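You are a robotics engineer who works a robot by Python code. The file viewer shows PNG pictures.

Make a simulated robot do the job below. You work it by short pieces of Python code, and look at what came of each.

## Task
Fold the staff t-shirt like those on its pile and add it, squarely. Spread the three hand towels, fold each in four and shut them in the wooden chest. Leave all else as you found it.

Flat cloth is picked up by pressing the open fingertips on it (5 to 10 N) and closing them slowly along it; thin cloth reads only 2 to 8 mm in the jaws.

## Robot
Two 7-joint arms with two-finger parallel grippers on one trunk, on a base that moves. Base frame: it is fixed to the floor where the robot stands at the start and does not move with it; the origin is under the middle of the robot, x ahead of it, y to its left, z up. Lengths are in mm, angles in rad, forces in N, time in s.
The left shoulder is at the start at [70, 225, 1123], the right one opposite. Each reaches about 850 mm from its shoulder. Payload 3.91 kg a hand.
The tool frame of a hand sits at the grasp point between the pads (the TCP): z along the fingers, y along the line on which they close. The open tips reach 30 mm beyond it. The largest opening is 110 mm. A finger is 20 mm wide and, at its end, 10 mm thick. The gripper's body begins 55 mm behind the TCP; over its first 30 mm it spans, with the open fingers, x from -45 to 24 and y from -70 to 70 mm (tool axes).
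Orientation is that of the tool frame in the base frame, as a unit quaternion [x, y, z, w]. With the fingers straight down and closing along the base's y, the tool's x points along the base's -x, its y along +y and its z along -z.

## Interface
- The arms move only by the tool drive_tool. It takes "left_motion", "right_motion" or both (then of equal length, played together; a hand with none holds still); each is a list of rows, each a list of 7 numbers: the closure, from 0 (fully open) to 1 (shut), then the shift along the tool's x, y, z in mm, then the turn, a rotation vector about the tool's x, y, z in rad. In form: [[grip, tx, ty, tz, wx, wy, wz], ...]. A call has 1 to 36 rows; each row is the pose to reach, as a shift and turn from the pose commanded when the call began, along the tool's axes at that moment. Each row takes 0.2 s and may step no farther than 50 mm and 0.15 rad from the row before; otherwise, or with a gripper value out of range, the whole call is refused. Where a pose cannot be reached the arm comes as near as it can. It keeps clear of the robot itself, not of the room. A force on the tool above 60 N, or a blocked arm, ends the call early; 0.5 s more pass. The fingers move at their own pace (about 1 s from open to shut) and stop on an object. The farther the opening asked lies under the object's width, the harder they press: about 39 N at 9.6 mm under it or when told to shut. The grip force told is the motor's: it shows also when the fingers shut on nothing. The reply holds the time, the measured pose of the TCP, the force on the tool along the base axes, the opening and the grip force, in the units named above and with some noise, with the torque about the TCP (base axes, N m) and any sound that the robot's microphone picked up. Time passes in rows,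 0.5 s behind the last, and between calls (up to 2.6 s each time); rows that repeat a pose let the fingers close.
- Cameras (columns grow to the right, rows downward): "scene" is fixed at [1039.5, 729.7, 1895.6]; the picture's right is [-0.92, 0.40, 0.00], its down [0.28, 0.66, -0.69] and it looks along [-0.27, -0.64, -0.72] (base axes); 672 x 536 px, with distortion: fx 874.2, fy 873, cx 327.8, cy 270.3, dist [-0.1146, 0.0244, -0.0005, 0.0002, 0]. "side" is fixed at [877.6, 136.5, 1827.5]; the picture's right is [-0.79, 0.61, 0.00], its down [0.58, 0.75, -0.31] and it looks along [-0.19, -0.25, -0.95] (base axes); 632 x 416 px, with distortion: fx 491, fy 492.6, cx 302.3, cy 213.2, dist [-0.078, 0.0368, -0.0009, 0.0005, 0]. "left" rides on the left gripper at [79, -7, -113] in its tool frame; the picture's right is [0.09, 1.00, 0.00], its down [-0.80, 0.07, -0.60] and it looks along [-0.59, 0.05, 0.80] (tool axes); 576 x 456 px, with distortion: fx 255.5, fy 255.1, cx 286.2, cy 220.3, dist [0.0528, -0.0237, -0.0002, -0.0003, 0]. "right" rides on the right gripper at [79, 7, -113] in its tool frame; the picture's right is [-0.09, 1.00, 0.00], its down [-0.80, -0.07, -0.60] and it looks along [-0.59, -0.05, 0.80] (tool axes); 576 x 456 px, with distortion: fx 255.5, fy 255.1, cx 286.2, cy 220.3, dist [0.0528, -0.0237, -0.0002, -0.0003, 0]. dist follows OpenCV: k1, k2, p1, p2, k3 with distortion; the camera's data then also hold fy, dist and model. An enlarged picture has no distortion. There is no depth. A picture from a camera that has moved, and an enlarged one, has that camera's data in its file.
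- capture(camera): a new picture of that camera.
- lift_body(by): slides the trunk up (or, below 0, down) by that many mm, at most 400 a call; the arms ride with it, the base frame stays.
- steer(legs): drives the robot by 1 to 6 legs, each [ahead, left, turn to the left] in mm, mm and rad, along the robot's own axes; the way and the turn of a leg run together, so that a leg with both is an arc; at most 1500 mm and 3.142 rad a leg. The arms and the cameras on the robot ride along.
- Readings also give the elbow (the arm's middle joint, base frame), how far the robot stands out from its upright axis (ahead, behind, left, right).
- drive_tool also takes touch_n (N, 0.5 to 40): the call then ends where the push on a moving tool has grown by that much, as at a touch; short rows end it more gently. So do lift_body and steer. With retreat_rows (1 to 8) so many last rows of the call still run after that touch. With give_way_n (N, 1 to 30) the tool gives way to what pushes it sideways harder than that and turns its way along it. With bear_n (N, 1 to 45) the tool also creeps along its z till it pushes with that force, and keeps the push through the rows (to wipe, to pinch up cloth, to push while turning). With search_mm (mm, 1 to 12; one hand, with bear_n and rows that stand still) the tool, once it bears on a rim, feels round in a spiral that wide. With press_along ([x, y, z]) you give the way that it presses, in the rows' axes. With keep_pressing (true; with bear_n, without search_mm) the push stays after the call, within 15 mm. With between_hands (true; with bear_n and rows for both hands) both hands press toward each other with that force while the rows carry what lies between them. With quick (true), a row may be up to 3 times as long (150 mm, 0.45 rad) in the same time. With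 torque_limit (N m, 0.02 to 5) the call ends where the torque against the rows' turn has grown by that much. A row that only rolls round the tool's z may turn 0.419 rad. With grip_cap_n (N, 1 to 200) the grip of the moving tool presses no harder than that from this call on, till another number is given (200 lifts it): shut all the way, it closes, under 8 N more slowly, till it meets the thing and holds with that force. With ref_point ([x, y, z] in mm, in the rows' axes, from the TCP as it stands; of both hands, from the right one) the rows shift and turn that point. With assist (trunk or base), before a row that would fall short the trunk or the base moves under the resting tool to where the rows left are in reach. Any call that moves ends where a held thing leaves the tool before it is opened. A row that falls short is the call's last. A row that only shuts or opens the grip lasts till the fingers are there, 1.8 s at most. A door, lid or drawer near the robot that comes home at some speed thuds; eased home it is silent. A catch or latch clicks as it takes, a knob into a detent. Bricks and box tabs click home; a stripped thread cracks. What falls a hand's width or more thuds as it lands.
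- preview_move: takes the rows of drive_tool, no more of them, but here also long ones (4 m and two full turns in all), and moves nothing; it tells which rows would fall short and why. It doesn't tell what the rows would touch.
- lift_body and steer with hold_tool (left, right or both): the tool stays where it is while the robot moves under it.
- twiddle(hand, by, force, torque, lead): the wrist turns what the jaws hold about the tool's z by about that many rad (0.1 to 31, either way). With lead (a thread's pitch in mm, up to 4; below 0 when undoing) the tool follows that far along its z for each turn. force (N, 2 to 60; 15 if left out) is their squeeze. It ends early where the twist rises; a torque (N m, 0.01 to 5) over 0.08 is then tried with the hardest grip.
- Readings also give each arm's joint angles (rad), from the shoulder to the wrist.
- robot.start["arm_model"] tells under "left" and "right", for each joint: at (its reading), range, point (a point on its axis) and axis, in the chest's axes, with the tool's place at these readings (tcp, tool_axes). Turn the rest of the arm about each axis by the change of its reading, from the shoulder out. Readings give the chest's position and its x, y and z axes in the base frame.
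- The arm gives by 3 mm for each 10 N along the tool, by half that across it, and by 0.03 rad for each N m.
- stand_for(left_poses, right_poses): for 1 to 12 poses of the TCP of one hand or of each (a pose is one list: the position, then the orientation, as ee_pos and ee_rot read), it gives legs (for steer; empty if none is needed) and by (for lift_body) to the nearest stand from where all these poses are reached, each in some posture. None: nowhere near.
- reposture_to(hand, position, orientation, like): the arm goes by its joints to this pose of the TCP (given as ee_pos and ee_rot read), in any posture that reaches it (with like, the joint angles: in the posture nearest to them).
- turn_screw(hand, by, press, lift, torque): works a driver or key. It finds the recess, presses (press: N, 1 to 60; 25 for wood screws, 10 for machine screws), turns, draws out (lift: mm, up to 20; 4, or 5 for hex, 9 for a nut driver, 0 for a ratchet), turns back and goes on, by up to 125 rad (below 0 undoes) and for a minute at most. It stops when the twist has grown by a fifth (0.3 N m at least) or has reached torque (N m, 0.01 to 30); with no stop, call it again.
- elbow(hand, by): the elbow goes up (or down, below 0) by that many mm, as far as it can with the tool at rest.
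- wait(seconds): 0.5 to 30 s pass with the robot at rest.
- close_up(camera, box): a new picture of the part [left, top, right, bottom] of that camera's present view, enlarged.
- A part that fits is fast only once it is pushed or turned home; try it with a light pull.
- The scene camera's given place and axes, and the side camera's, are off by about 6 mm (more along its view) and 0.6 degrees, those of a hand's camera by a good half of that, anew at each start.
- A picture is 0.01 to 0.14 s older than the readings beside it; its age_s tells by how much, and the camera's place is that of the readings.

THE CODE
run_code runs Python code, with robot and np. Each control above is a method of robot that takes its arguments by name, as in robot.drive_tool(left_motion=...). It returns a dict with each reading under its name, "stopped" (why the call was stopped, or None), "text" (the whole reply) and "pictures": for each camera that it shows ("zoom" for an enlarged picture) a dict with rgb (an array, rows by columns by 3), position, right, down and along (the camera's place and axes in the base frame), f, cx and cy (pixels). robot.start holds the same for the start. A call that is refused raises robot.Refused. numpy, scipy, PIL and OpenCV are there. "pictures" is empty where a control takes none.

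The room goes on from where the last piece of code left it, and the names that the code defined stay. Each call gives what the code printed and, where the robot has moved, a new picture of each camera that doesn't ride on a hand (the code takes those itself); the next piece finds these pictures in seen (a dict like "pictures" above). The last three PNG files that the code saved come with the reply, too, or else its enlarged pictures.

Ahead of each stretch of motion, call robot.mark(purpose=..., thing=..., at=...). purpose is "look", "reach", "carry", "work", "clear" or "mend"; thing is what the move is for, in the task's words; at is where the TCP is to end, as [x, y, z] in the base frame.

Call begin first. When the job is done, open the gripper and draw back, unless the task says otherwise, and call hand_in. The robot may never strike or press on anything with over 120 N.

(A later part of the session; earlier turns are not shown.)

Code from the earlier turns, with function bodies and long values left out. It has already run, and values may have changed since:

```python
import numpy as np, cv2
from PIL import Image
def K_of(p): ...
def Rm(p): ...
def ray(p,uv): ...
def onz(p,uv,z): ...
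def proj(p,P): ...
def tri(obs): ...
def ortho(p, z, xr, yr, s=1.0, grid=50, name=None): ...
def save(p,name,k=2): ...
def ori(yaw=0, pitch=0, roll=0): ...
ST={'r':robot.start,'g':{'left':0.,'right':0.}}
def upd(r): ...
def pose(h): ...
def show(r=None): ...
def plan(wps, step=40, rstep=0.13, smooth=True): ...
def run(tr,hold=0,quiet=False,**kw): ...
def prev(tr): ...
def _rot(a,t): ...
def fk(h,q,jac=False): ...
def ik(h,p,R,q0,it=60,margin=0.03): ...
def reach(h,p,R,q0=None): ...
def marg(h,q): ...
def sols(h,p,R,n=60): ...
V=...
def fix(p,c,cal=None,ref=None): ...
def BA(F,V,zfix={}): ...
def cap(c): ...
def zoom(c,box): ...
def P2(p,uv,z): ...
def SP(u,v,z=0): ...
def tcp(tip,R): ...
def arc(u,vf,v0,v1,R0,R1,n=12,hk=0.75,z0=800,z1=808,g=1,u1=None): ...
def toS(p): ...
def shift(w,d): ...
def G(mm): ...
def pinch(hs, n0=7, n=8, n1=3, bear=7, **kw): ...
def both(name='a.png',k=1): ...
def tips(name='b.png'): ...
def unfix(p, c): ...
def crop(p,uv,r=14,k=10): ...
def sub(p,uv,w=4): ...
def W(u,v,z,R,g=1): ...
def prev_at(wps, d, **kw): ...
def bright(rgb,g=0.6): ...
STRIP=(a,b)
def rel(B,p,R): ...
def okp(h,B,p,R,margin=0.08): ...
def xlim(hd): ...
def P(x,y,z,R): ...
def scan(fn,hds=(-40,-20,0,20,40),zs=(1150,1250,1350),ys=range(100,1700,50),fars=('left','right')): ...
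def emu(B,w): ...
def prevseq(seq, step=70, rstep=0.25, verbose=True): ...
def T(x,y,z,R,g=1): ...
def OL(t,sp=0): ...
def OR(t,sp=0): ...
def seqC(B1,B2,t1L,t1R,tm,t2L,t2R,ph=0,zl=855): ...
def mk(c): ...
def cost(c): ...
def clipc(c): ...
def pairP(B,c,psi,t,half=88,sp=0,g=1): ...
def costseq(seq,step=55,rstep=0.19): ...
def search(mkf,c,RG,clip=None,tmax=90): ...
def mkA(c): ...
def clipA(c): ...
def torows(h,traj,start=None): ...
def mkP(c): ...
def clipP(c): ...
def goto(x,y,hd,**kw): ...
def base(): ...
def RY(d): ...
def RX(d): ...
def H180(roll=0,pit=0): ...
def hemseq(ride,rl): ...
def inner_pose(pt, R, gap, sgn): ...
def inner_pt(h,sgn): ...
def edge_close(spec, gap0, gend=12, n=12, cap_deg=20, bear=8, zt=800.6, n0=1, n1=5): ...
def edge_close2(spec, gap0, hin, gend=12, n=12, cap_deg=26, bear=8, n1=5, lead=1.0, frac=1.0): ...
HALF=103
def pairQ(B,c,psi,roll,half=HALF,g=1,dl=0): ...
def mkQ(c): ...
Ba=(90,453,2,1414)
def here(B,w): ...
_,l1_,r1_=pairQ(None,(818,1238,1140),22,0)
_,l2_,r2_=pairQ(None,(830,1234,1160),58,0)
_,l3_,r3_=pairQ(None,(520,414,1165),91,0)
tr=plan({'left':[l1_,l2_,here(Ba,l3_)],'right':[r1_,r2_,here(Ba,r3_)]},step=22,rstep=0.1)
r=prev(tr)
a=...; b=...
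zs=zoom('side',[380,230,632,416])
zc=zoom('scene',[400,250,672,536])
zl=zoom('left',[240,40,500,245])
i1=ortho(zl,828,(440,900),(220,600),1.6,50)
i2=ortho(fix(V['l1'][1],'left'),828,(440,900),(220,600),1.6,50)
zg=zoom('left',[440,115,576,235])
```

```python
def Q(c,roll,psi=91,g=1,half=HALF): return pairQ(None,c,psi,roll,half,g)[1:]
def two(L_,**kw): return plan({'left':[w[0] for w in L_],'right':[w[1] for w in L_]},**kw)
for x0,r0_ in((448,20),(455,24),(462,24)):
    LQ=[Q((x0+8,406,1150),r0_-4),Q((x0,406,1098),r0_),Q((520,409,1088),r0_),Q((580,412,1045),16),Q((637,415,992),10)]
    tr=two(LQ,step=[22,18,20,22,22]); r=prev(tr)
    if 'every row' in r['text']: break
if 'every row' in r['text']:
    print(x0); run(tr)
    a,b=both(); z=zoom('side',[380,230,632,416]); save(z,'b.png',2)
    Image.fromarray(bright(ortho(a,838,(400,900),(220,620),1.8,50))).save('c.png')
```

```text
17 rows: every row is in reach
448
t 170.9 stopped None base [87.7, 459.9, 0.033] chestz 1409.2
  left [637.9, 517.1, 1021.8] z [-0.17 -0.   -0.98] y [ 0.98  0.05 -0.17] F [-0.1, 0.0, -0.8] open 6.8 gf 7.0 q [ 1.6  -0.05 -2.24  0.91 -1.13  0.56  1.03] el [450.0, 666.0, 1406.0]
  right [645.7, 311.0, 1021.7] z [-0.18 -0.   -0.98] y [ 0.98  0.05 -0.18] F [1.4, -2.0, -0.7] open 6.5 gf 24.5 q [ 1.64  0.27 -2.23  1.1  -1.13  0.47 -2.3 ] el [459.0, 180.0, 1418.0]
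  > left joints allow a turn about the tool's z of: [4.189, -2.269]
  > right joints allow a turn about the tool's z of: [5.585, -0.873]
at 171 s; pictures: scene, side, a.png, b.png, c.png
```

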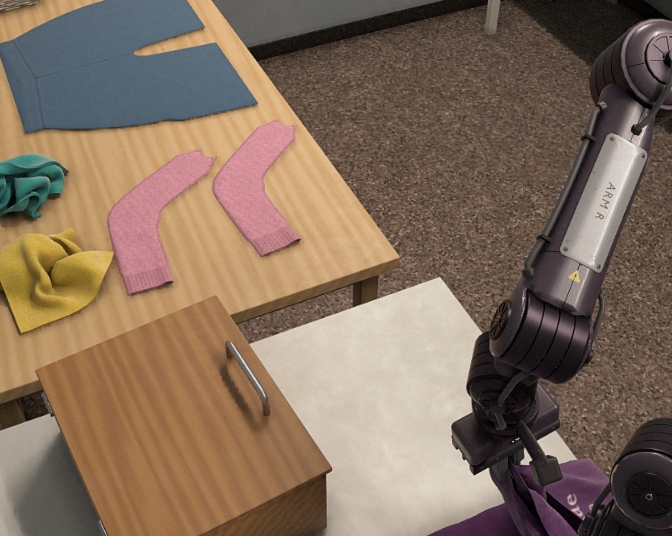

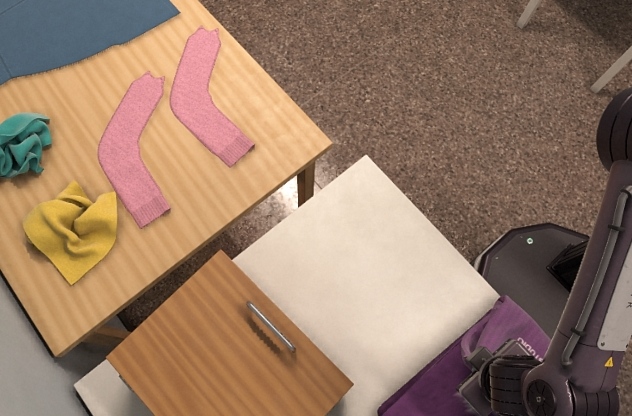

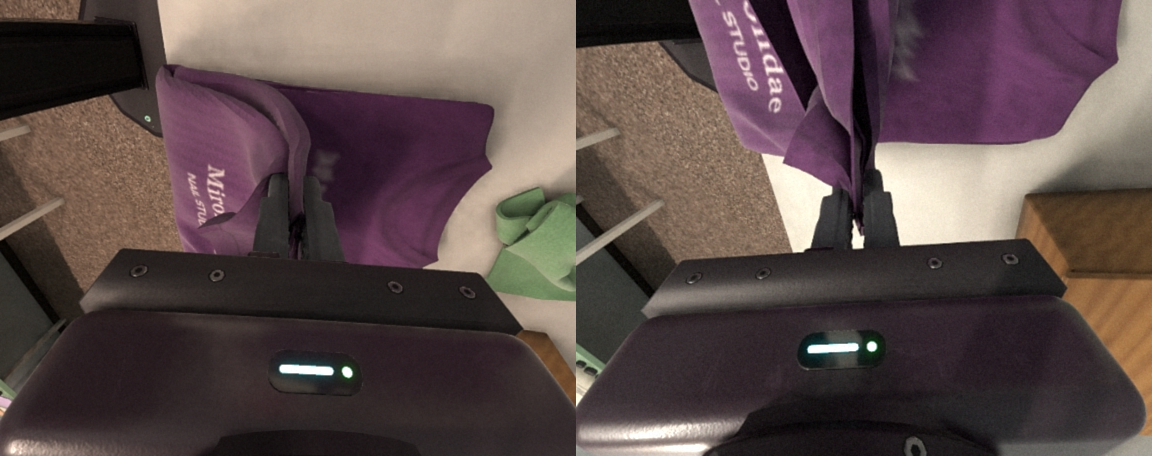

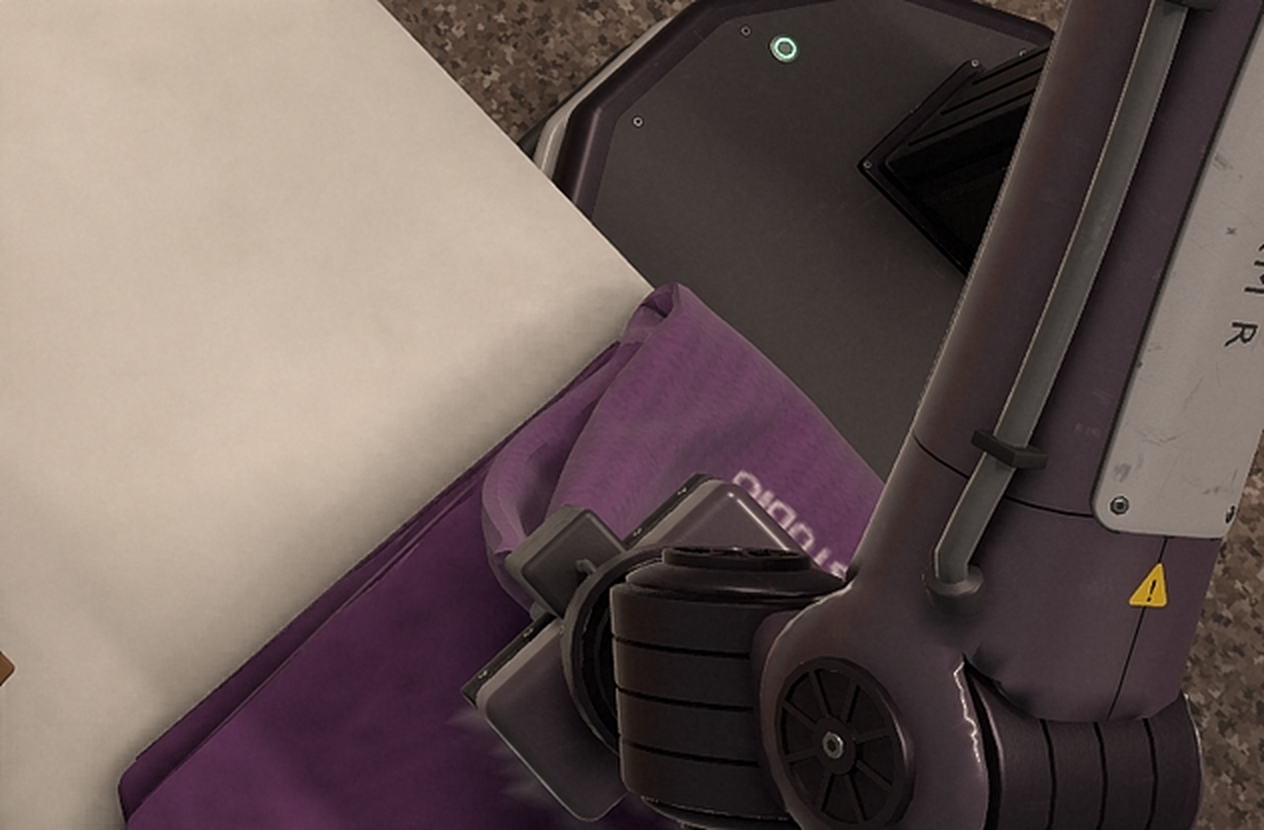

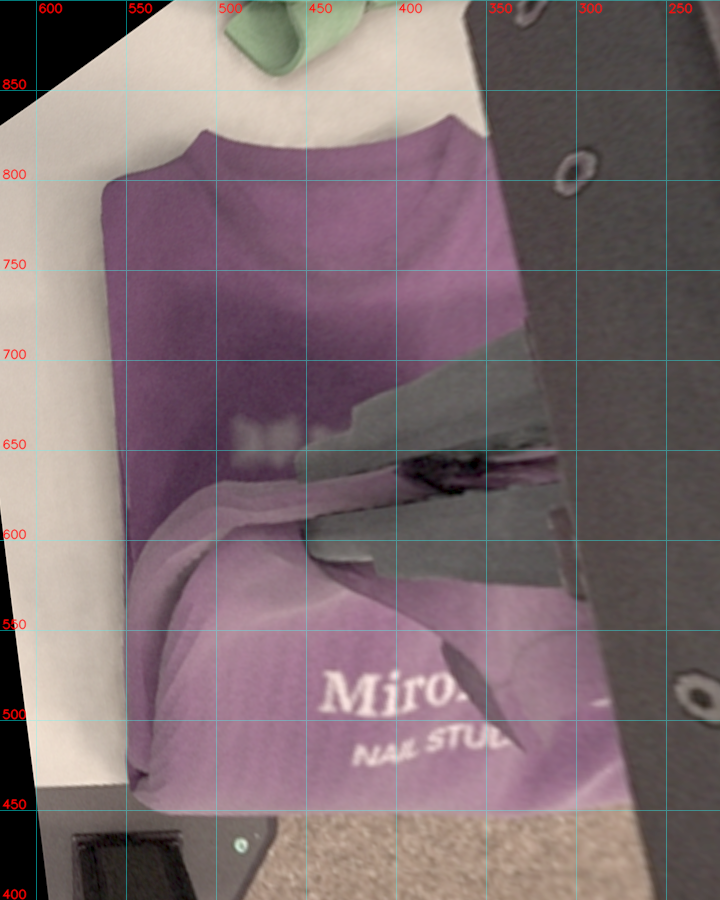

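```python
zg2=zoom('left',[470,170,576,310]); save(zg2,'b.png',2)
print(onz(z,[(672/2,285/2)],840))
goto(422,453,2,hold_tool='both')
```

```text
[457.4394178 271.7146561 840.       ]
t 178.4 stopped None base [419.0, 454.6, 0.03] chestz 1413.6
  left [636.2, 516.9, 1022.1] z [-0.17 -0.   -0.98] y [ 0.98  0.05 -0.17] F [0.5, -0.8, 0.0] open 6.8 gf 7.3 q [ 1.54  0.31 -2.08  2.22 -1.12 -0.16  1.84] el [768.0, 765.0, 1394.0]
  right [643.8, 310.3, 1021.8] z [-0.18 -0.   -0.98] y [ 0.98  0.05 -0.18] F [1.7, 1.5, -1.9] open 6.5 gf 24.0 q [ 1.59  0.69 -2.2   2.35 -1.09 -0.23 -1.6 ] el [742.0, 60.0, 1407.0]
at 178 s; pictures: scene, side, b.png
```

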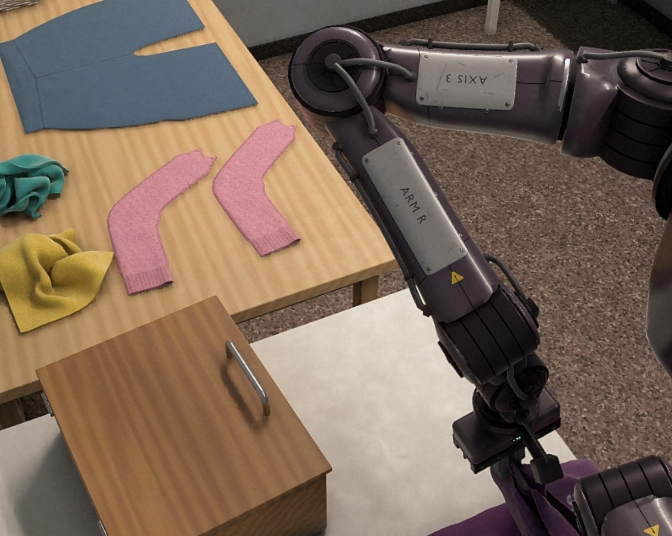

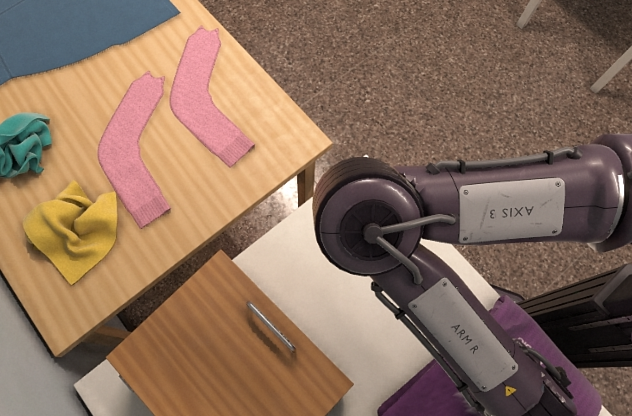

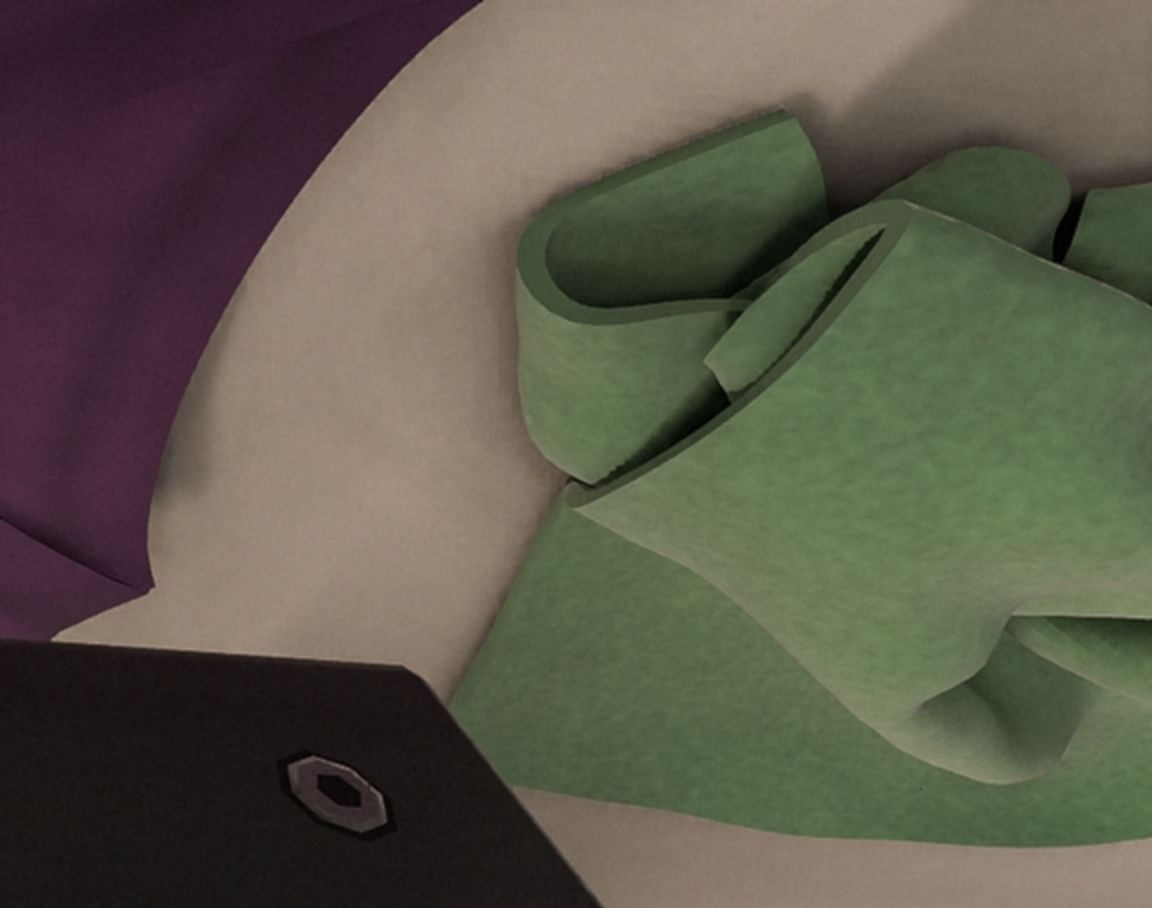

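```python
print(tri([(zg,(535/2,228/2)),(zg2,(905/2,203/2)),(STRIP[1],(116.5,190))]))
for rl in(44,40,36):
    LQ=[Q((700,419,935),26),Q((745,421,890),rl-4),Q((762,422,868),rl)]
    r=prev(two(LQ+[Q((785,423,862),rl)],step=20))
    if 'every row' in r['text']: break
print(rl); RLAY=rl
if 'every row' in r['text']:
    run(two(LQ,step=20)); a,b=both(); z=zoom('side',[380,230,632,416]); save(z,'b.png',2)
    Image.fromarray(bright(np.hstack([ortho(a,845,(400,900),(220,620),1.6,50),ortho(b,845,(400,900),(220,620),1.6,50)]))).save('c.png')
```

```text
(array([859.1, 511. , 883.4]), [17.1, 11.1, 28.2])
11 rows: left hand would fall short: row 11 (row 11: joint 3 at its end (1 is at the shoulder); short by 19.0 mm and 0.0 rad; the last pose is in reach with the trunk moved by -50.0 mm; with assist the robot looks for a place from which the rows are in reach)
right hand would fall short: row 11 (row 11: joint 3 at its end (1 is at the shoulder); short by 4.0 mm and 0.0 rad; the last pose is in reach with the trunk moved by -50.0 mm; with assist the robot looks for a place from which the rows are in reach)
11 rows: every row is in reach
40
t 181.1 stopped None base [418.9, 454.5, 0.03] chestz 1414.1
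  left [777.9, 524.9, 890.2] z [-0.64 -0.01 -0.77] y [ 0.77  0.04 -0.64] F [-1.0, 0.2, 1.4] open 6.8 gf 6.7 q [ 1.24 -0.07 -2.35  0.87 -1.16  0.78  0.98] el [759.0, 653.0, 1304.0]
  right [786.0, 320.1, 890.3] z [-0.64 -0.01 -0.77] y [ 0.77  0.04 -0.64] F [1.8, -3.4, 0.4] open 6.5 gf 23.6 q [ 1.26  0.16 -2.29  0.99 -1.2   0.67 -2.33] el [775.0, 208.0, 1310.0]
  > left joints allow a turn about the tool's z of: [4.189, -2.269]
  > right joints allow a turn about the tool's z of: [5.411, -0.873]
at 182 s; pictures: scene, side, a.png, b.png, c.png
```

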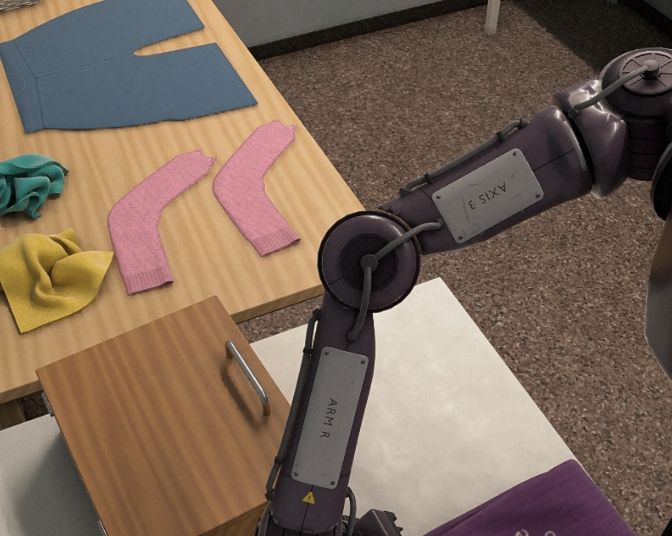

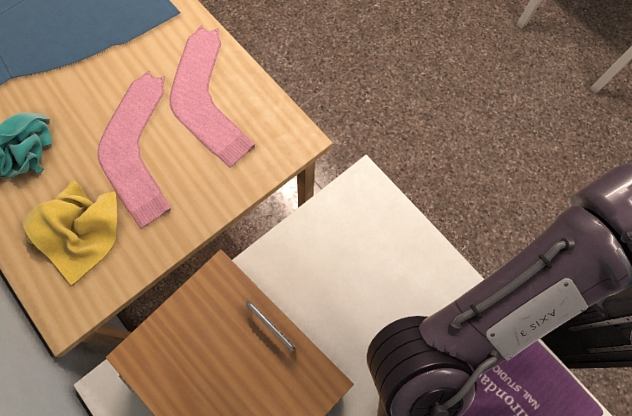

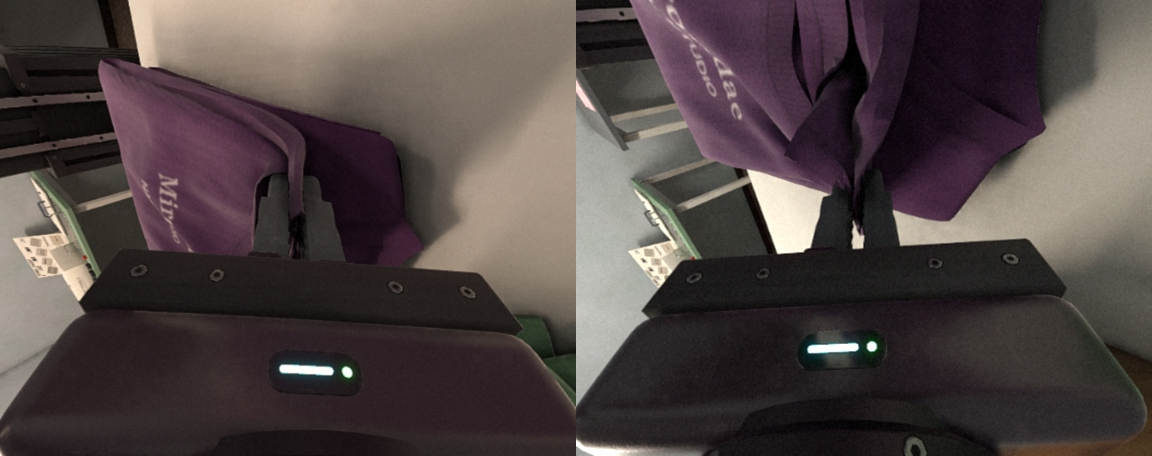

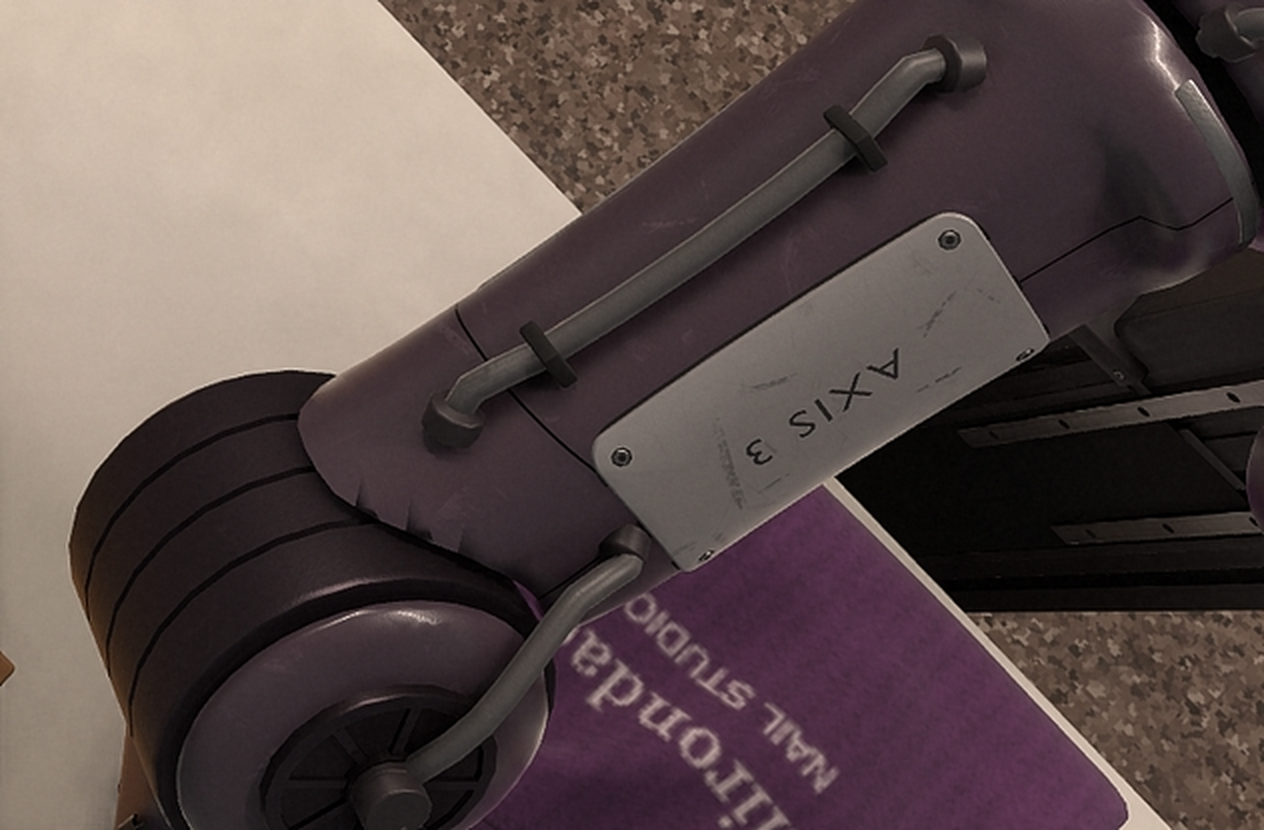

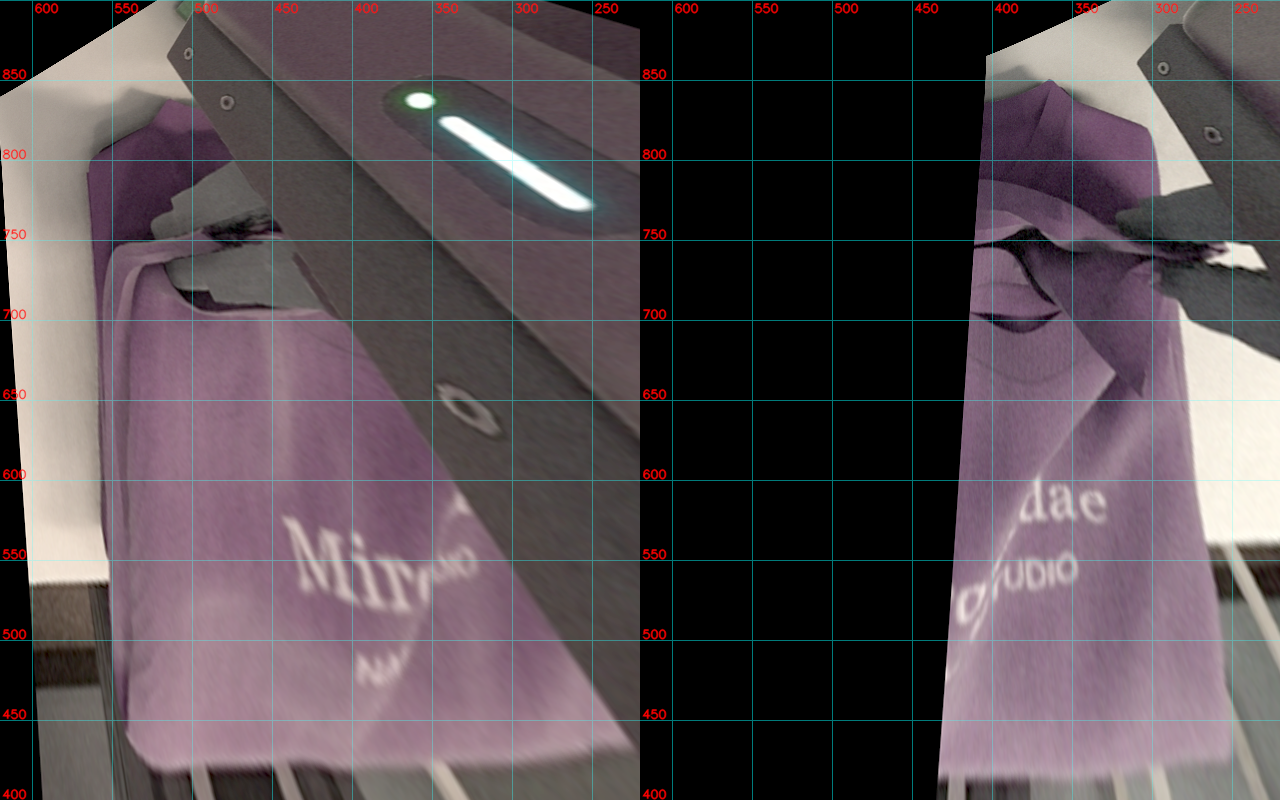

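```python
for zz in(835,845,855):
    print(zz,onz(z,np.array([(825,487),(980,645),(1122,805)])/2,zz).round().tolist(),onz(cap('scene'),[(573,460)],zz).round())
print('left corner',tri([(z,(1127/2,812/2)),(a,(101,64))]))
print('right corner',tri([(cap('scene'),(573,460)),(b,(706-576,158))]))
za=zoom('left',[90,40,400,285]); zb=zoom('right',[90,0,400,245])
Image.fromarray(bright(za['rgb'])).resize((1152,908),Image.LANCZOS).save('a.png');Image.fromarray(bright(zb['rgb'])).resize((1152,908),Image.LANCZOS).save('b.png')
```

```text
835 [[467.0, 381.0, 835.0], [462.0, 471.0, 835.0], [464.0, 554.0, 835.0]] [473. 265. 835.]
845 [[471.0, 378.0, 845.0], [467.0, 468.0, 845.0], [468.0, 550.0, 845.0]] [479. 269. 845.]
855 [[475.0, 376.0, 855.0], [471.0, 464.0, 855.0], [472.0, 546.0, 855.0]] [484. 274. 855.]
left corner (array([475.7, 544.6, 859.8]), [2.5, 2.5])
right corner (array([486.7, 271.3, 859.1]), [3.9, 3.9])
at 183 s; pictures: a.png, b.png
```

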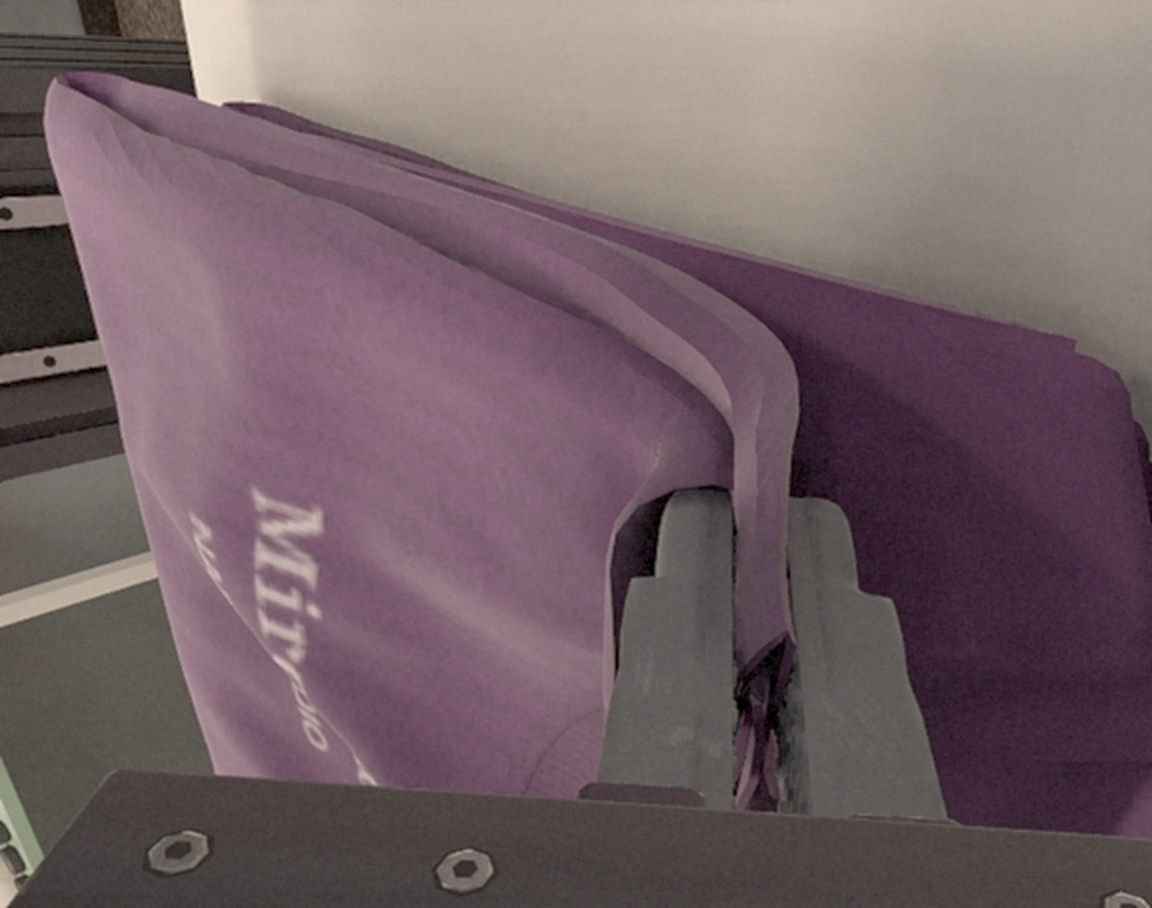

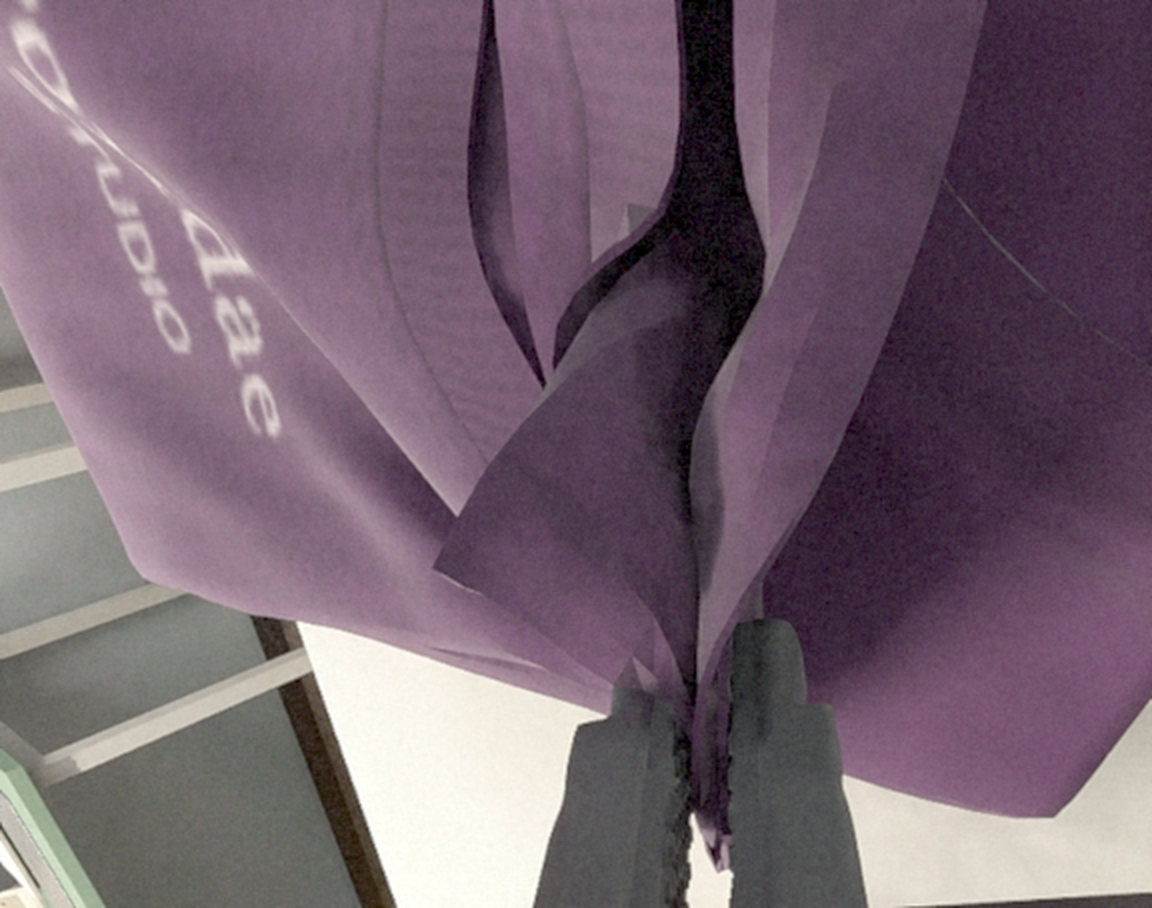

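```python
LQ=[Q((778,423,858),40),Q((779,423,858),40,g=G(16)),Q((782,423,858),39,g=G(26)),Q((822,425,866),27,g=G(28)),Q((825,430,930),12,g=G(40)),Q((720,440,1080),0,g=G(60),half=150)]
tr=two(LQ,step=[9,0.45,1.6,13,25,40]); r=prev(tr)
if 'every row' in r['text']:
    robot.mark(purpose='clear',thing='staff t-shirt',at=LQ[-1][0][0].tolist())
    run(tr); a,b=both(); z=zoom('side',[380,230,632,416]); save(z,'b.png',2)
    Image.fromarray(bright(ortho(a,845,(400,900),(220,620),1.8,50))).save('c.png')
```

```text
17 rows: every row is in reach
t 192.2 stopped None base [418.9, 454.5, 0.03] chestz 1413.7
  left [714.6, 589.3, 1111.3] z [-0.    0.01 -1.  ] y [ 1.    0.05 -0.  ] F [0.7, -0.9, 1.6] open 59.8 gf 0.0 q [ 1.8   0.68 -1.96  2.38 -1.28 -0.05  1.68] el [716.0, 861.0, 1462.0]
  right [724.4, 289.5, 1111.1] z [-0. -0. -1.] y [ 1.    0.05 -0.  ] F [4.4, -2.8, -0.7] open 60.5 gf 0.0 q [ 1.84  0.88 -2.02  2.43 -1.28 -0.08 -1.66] el [701.0, 18.0, 1459.0]
  > left joints allow a turn about the tool's z of: [4.712, -1.222]
  > right joints allow a turn about the tool's z of: [4.712, -1.396]
at 192 s; pictures: scene, side, a.png, b.png, c.png
```

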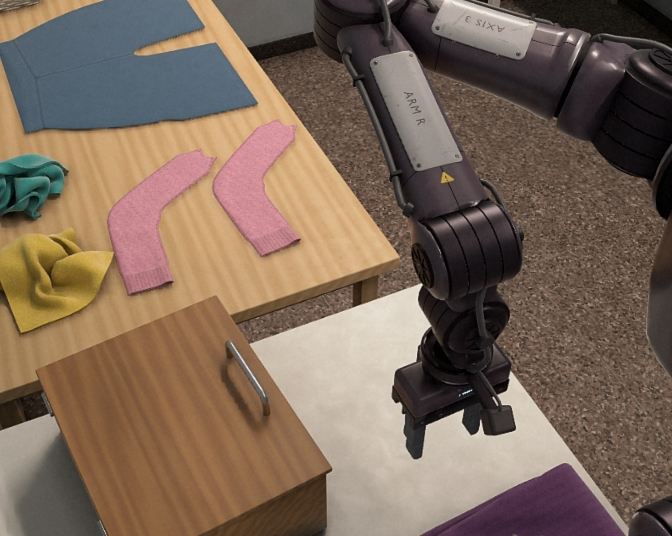

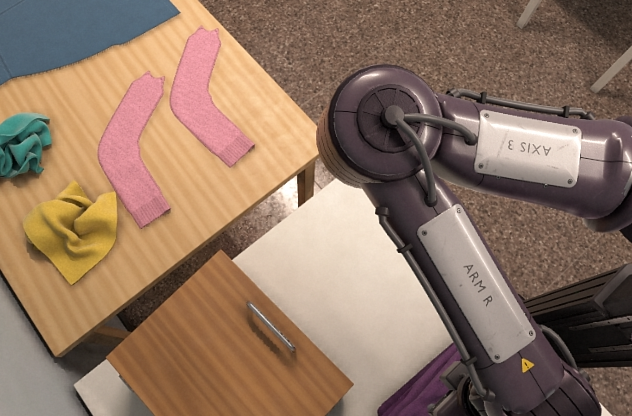

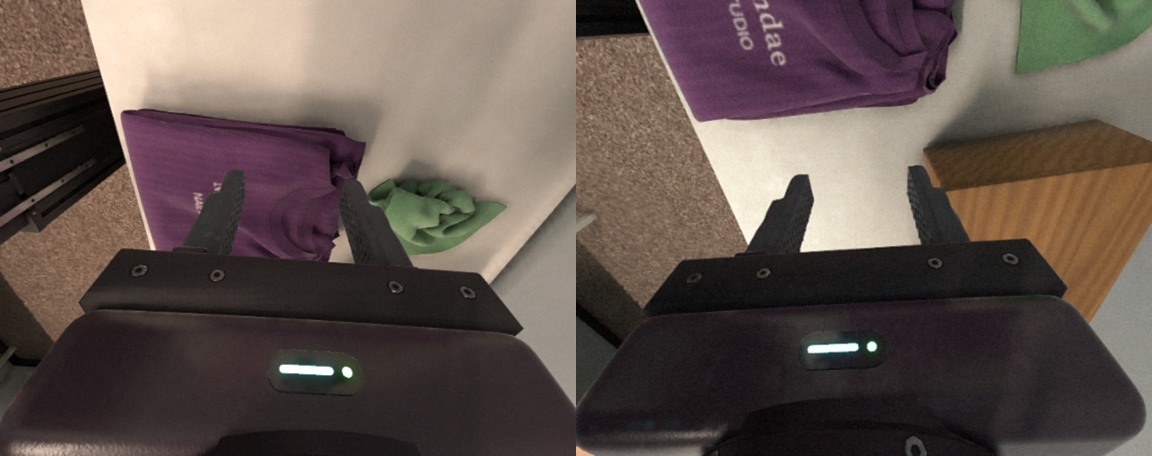

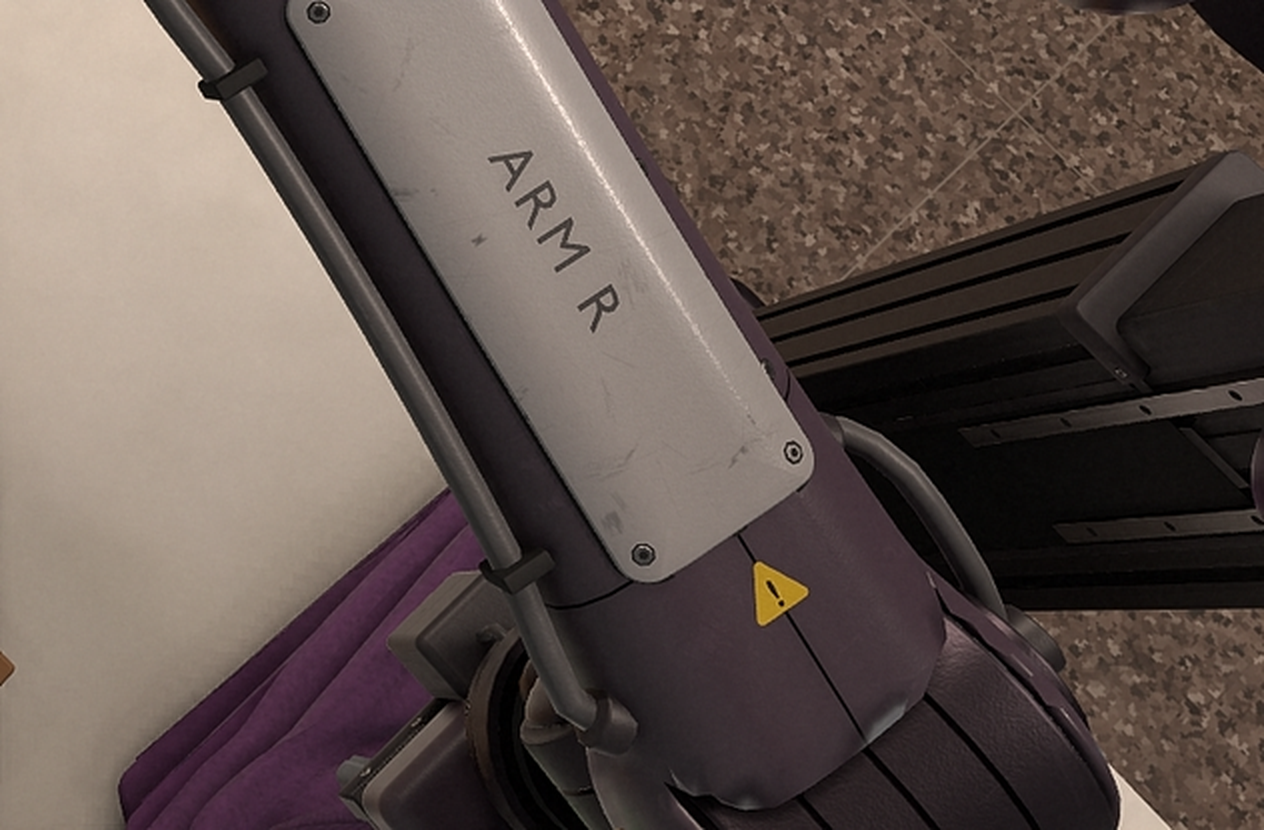

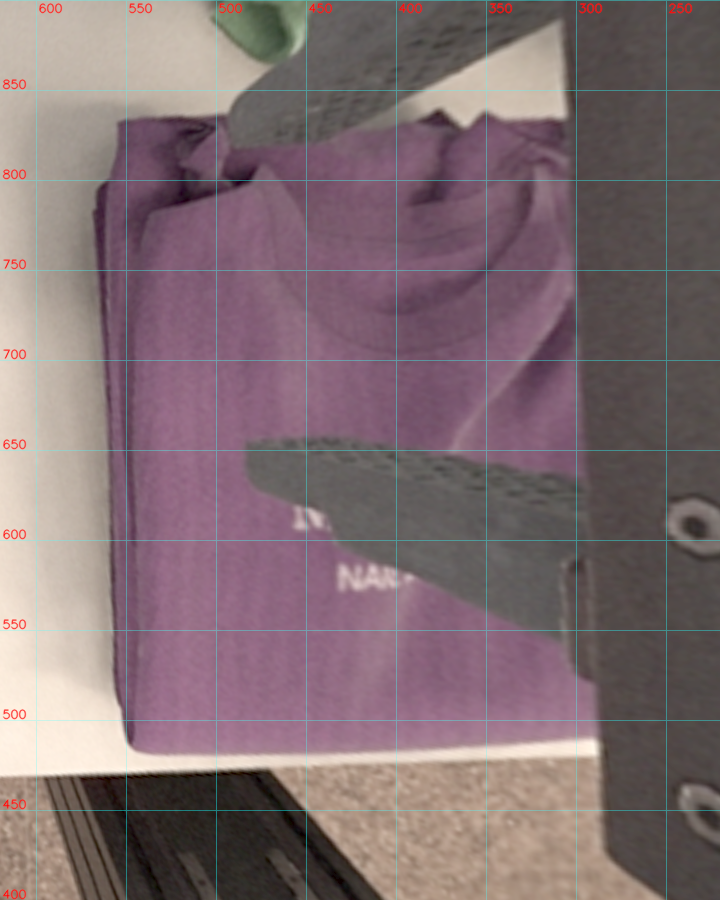

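```python
za=zoom('left',[110,90,390,270]); zb=zoom('right',[50,0,400,150])
Image.fromarray(bright(za['rgb'])).resize((1152,908),Image.LANCZOS).save('a.png');Image.fromarray(bright(zb['rgb'])).resize((1152,908),Image.LANCZOS).save('b.png')
Image.fromarray(bright(np.hstack([ortho(za,852,(450,880),(240,600),1.8,50),ortho(zb,852,(450,880),(240,600),1.8,50)]))).save('c.png')
```

```text
at 192 s; pictures: a.png, b.png, c.png
```

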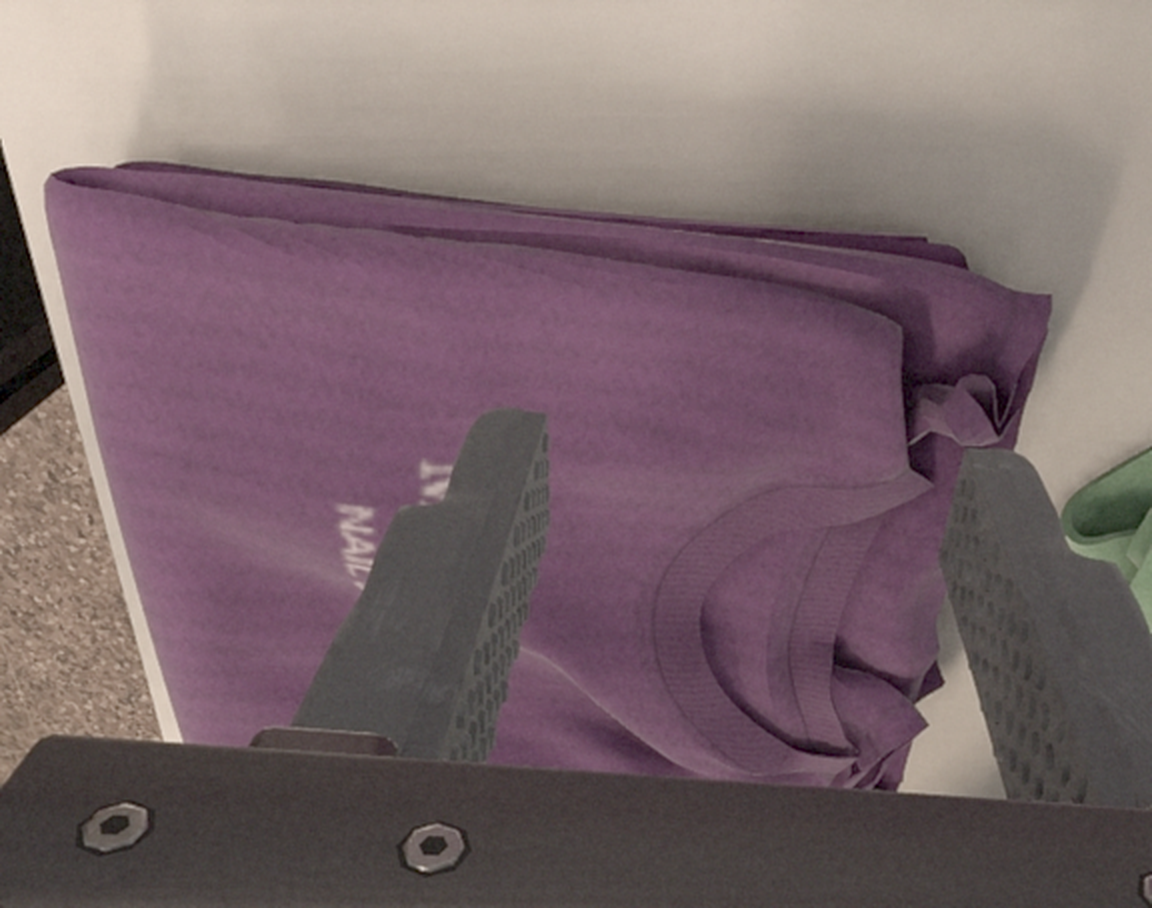

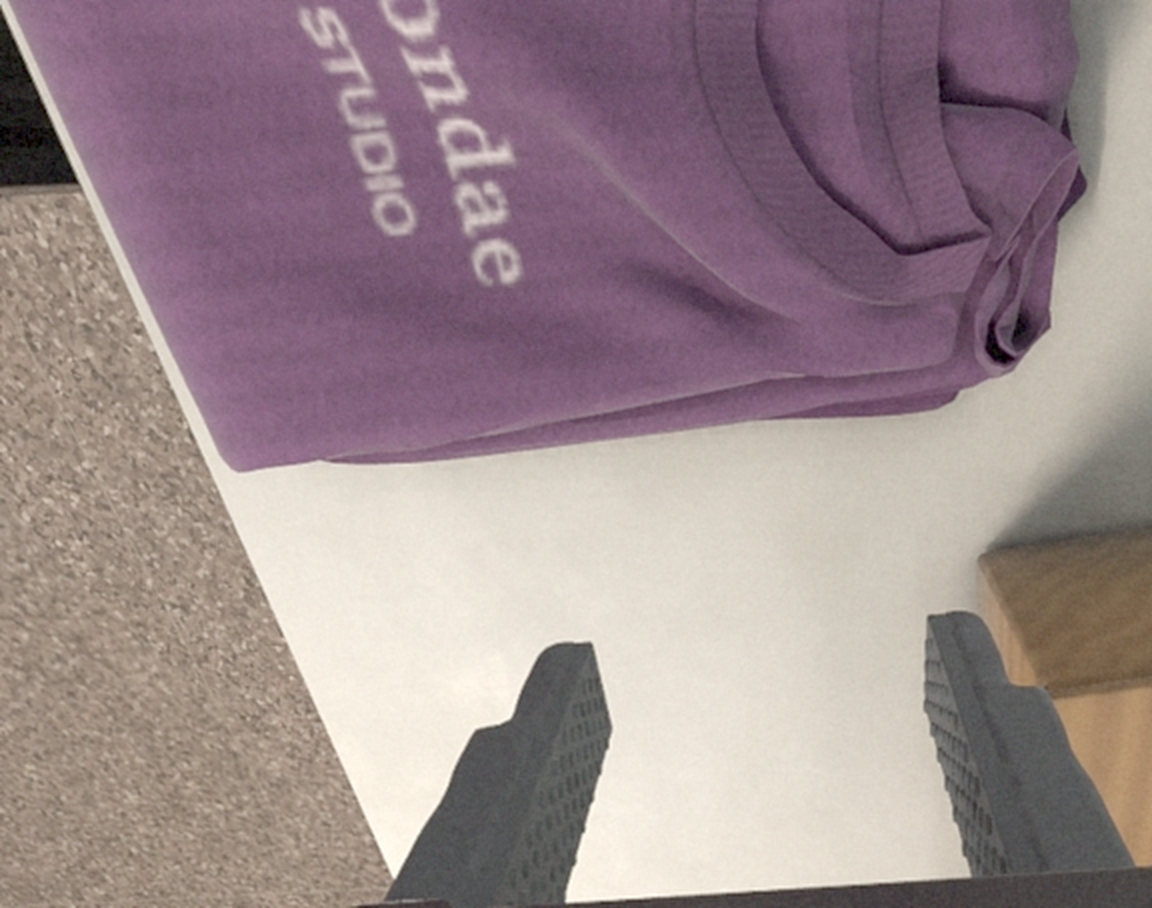

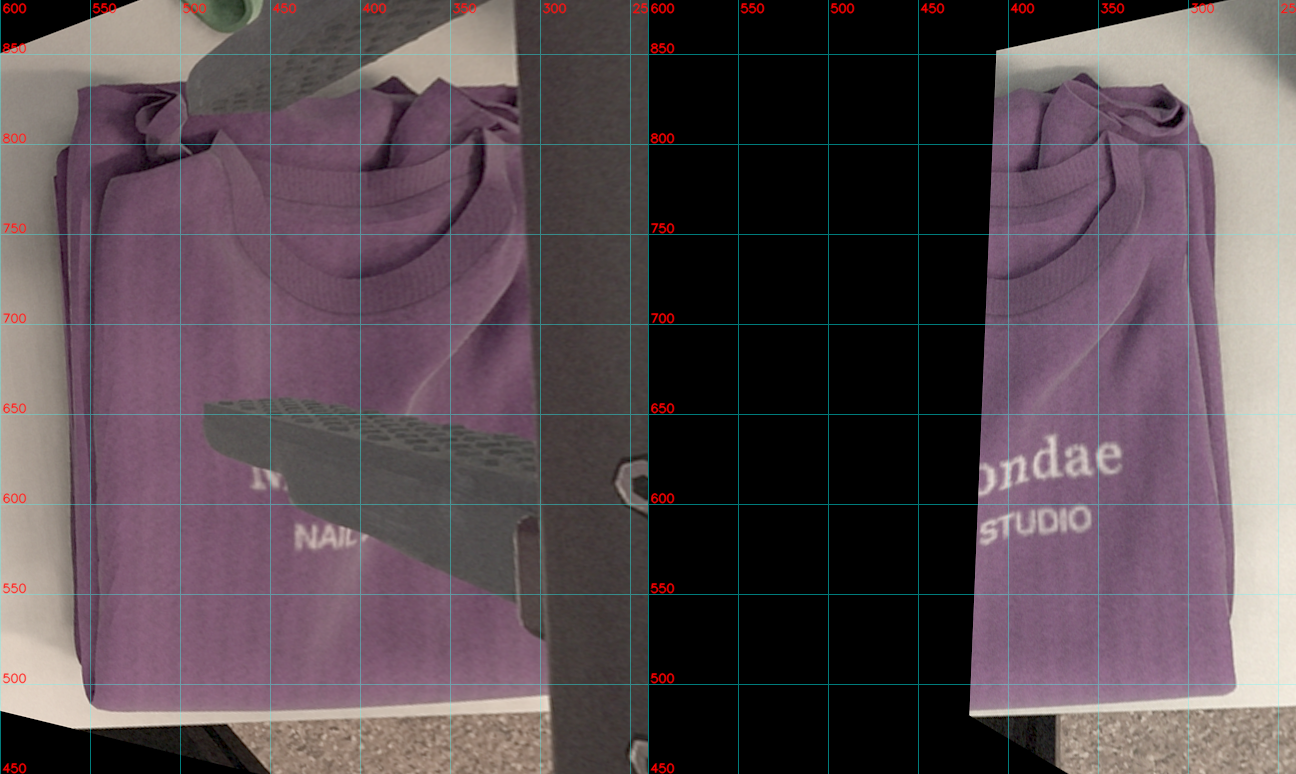

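```python
z1=zoom('scene',[190,310,310,430]); z2=zoom('side',[225,285,325,370]); z3=zoom('scene',[10,350,150,536])
Image.fromarray(z1['rgb']).save('a.png'); Image.fromarray(z2['rgb']).save('b.png'); save(z3,'c.png',2)
print(z1['rgb'].shape,z2['rgb'].shape)
```

```text
(538, 672, 3) (415, 632, 3)
at 192 s; pictures: a.png, b.png, c.png
```

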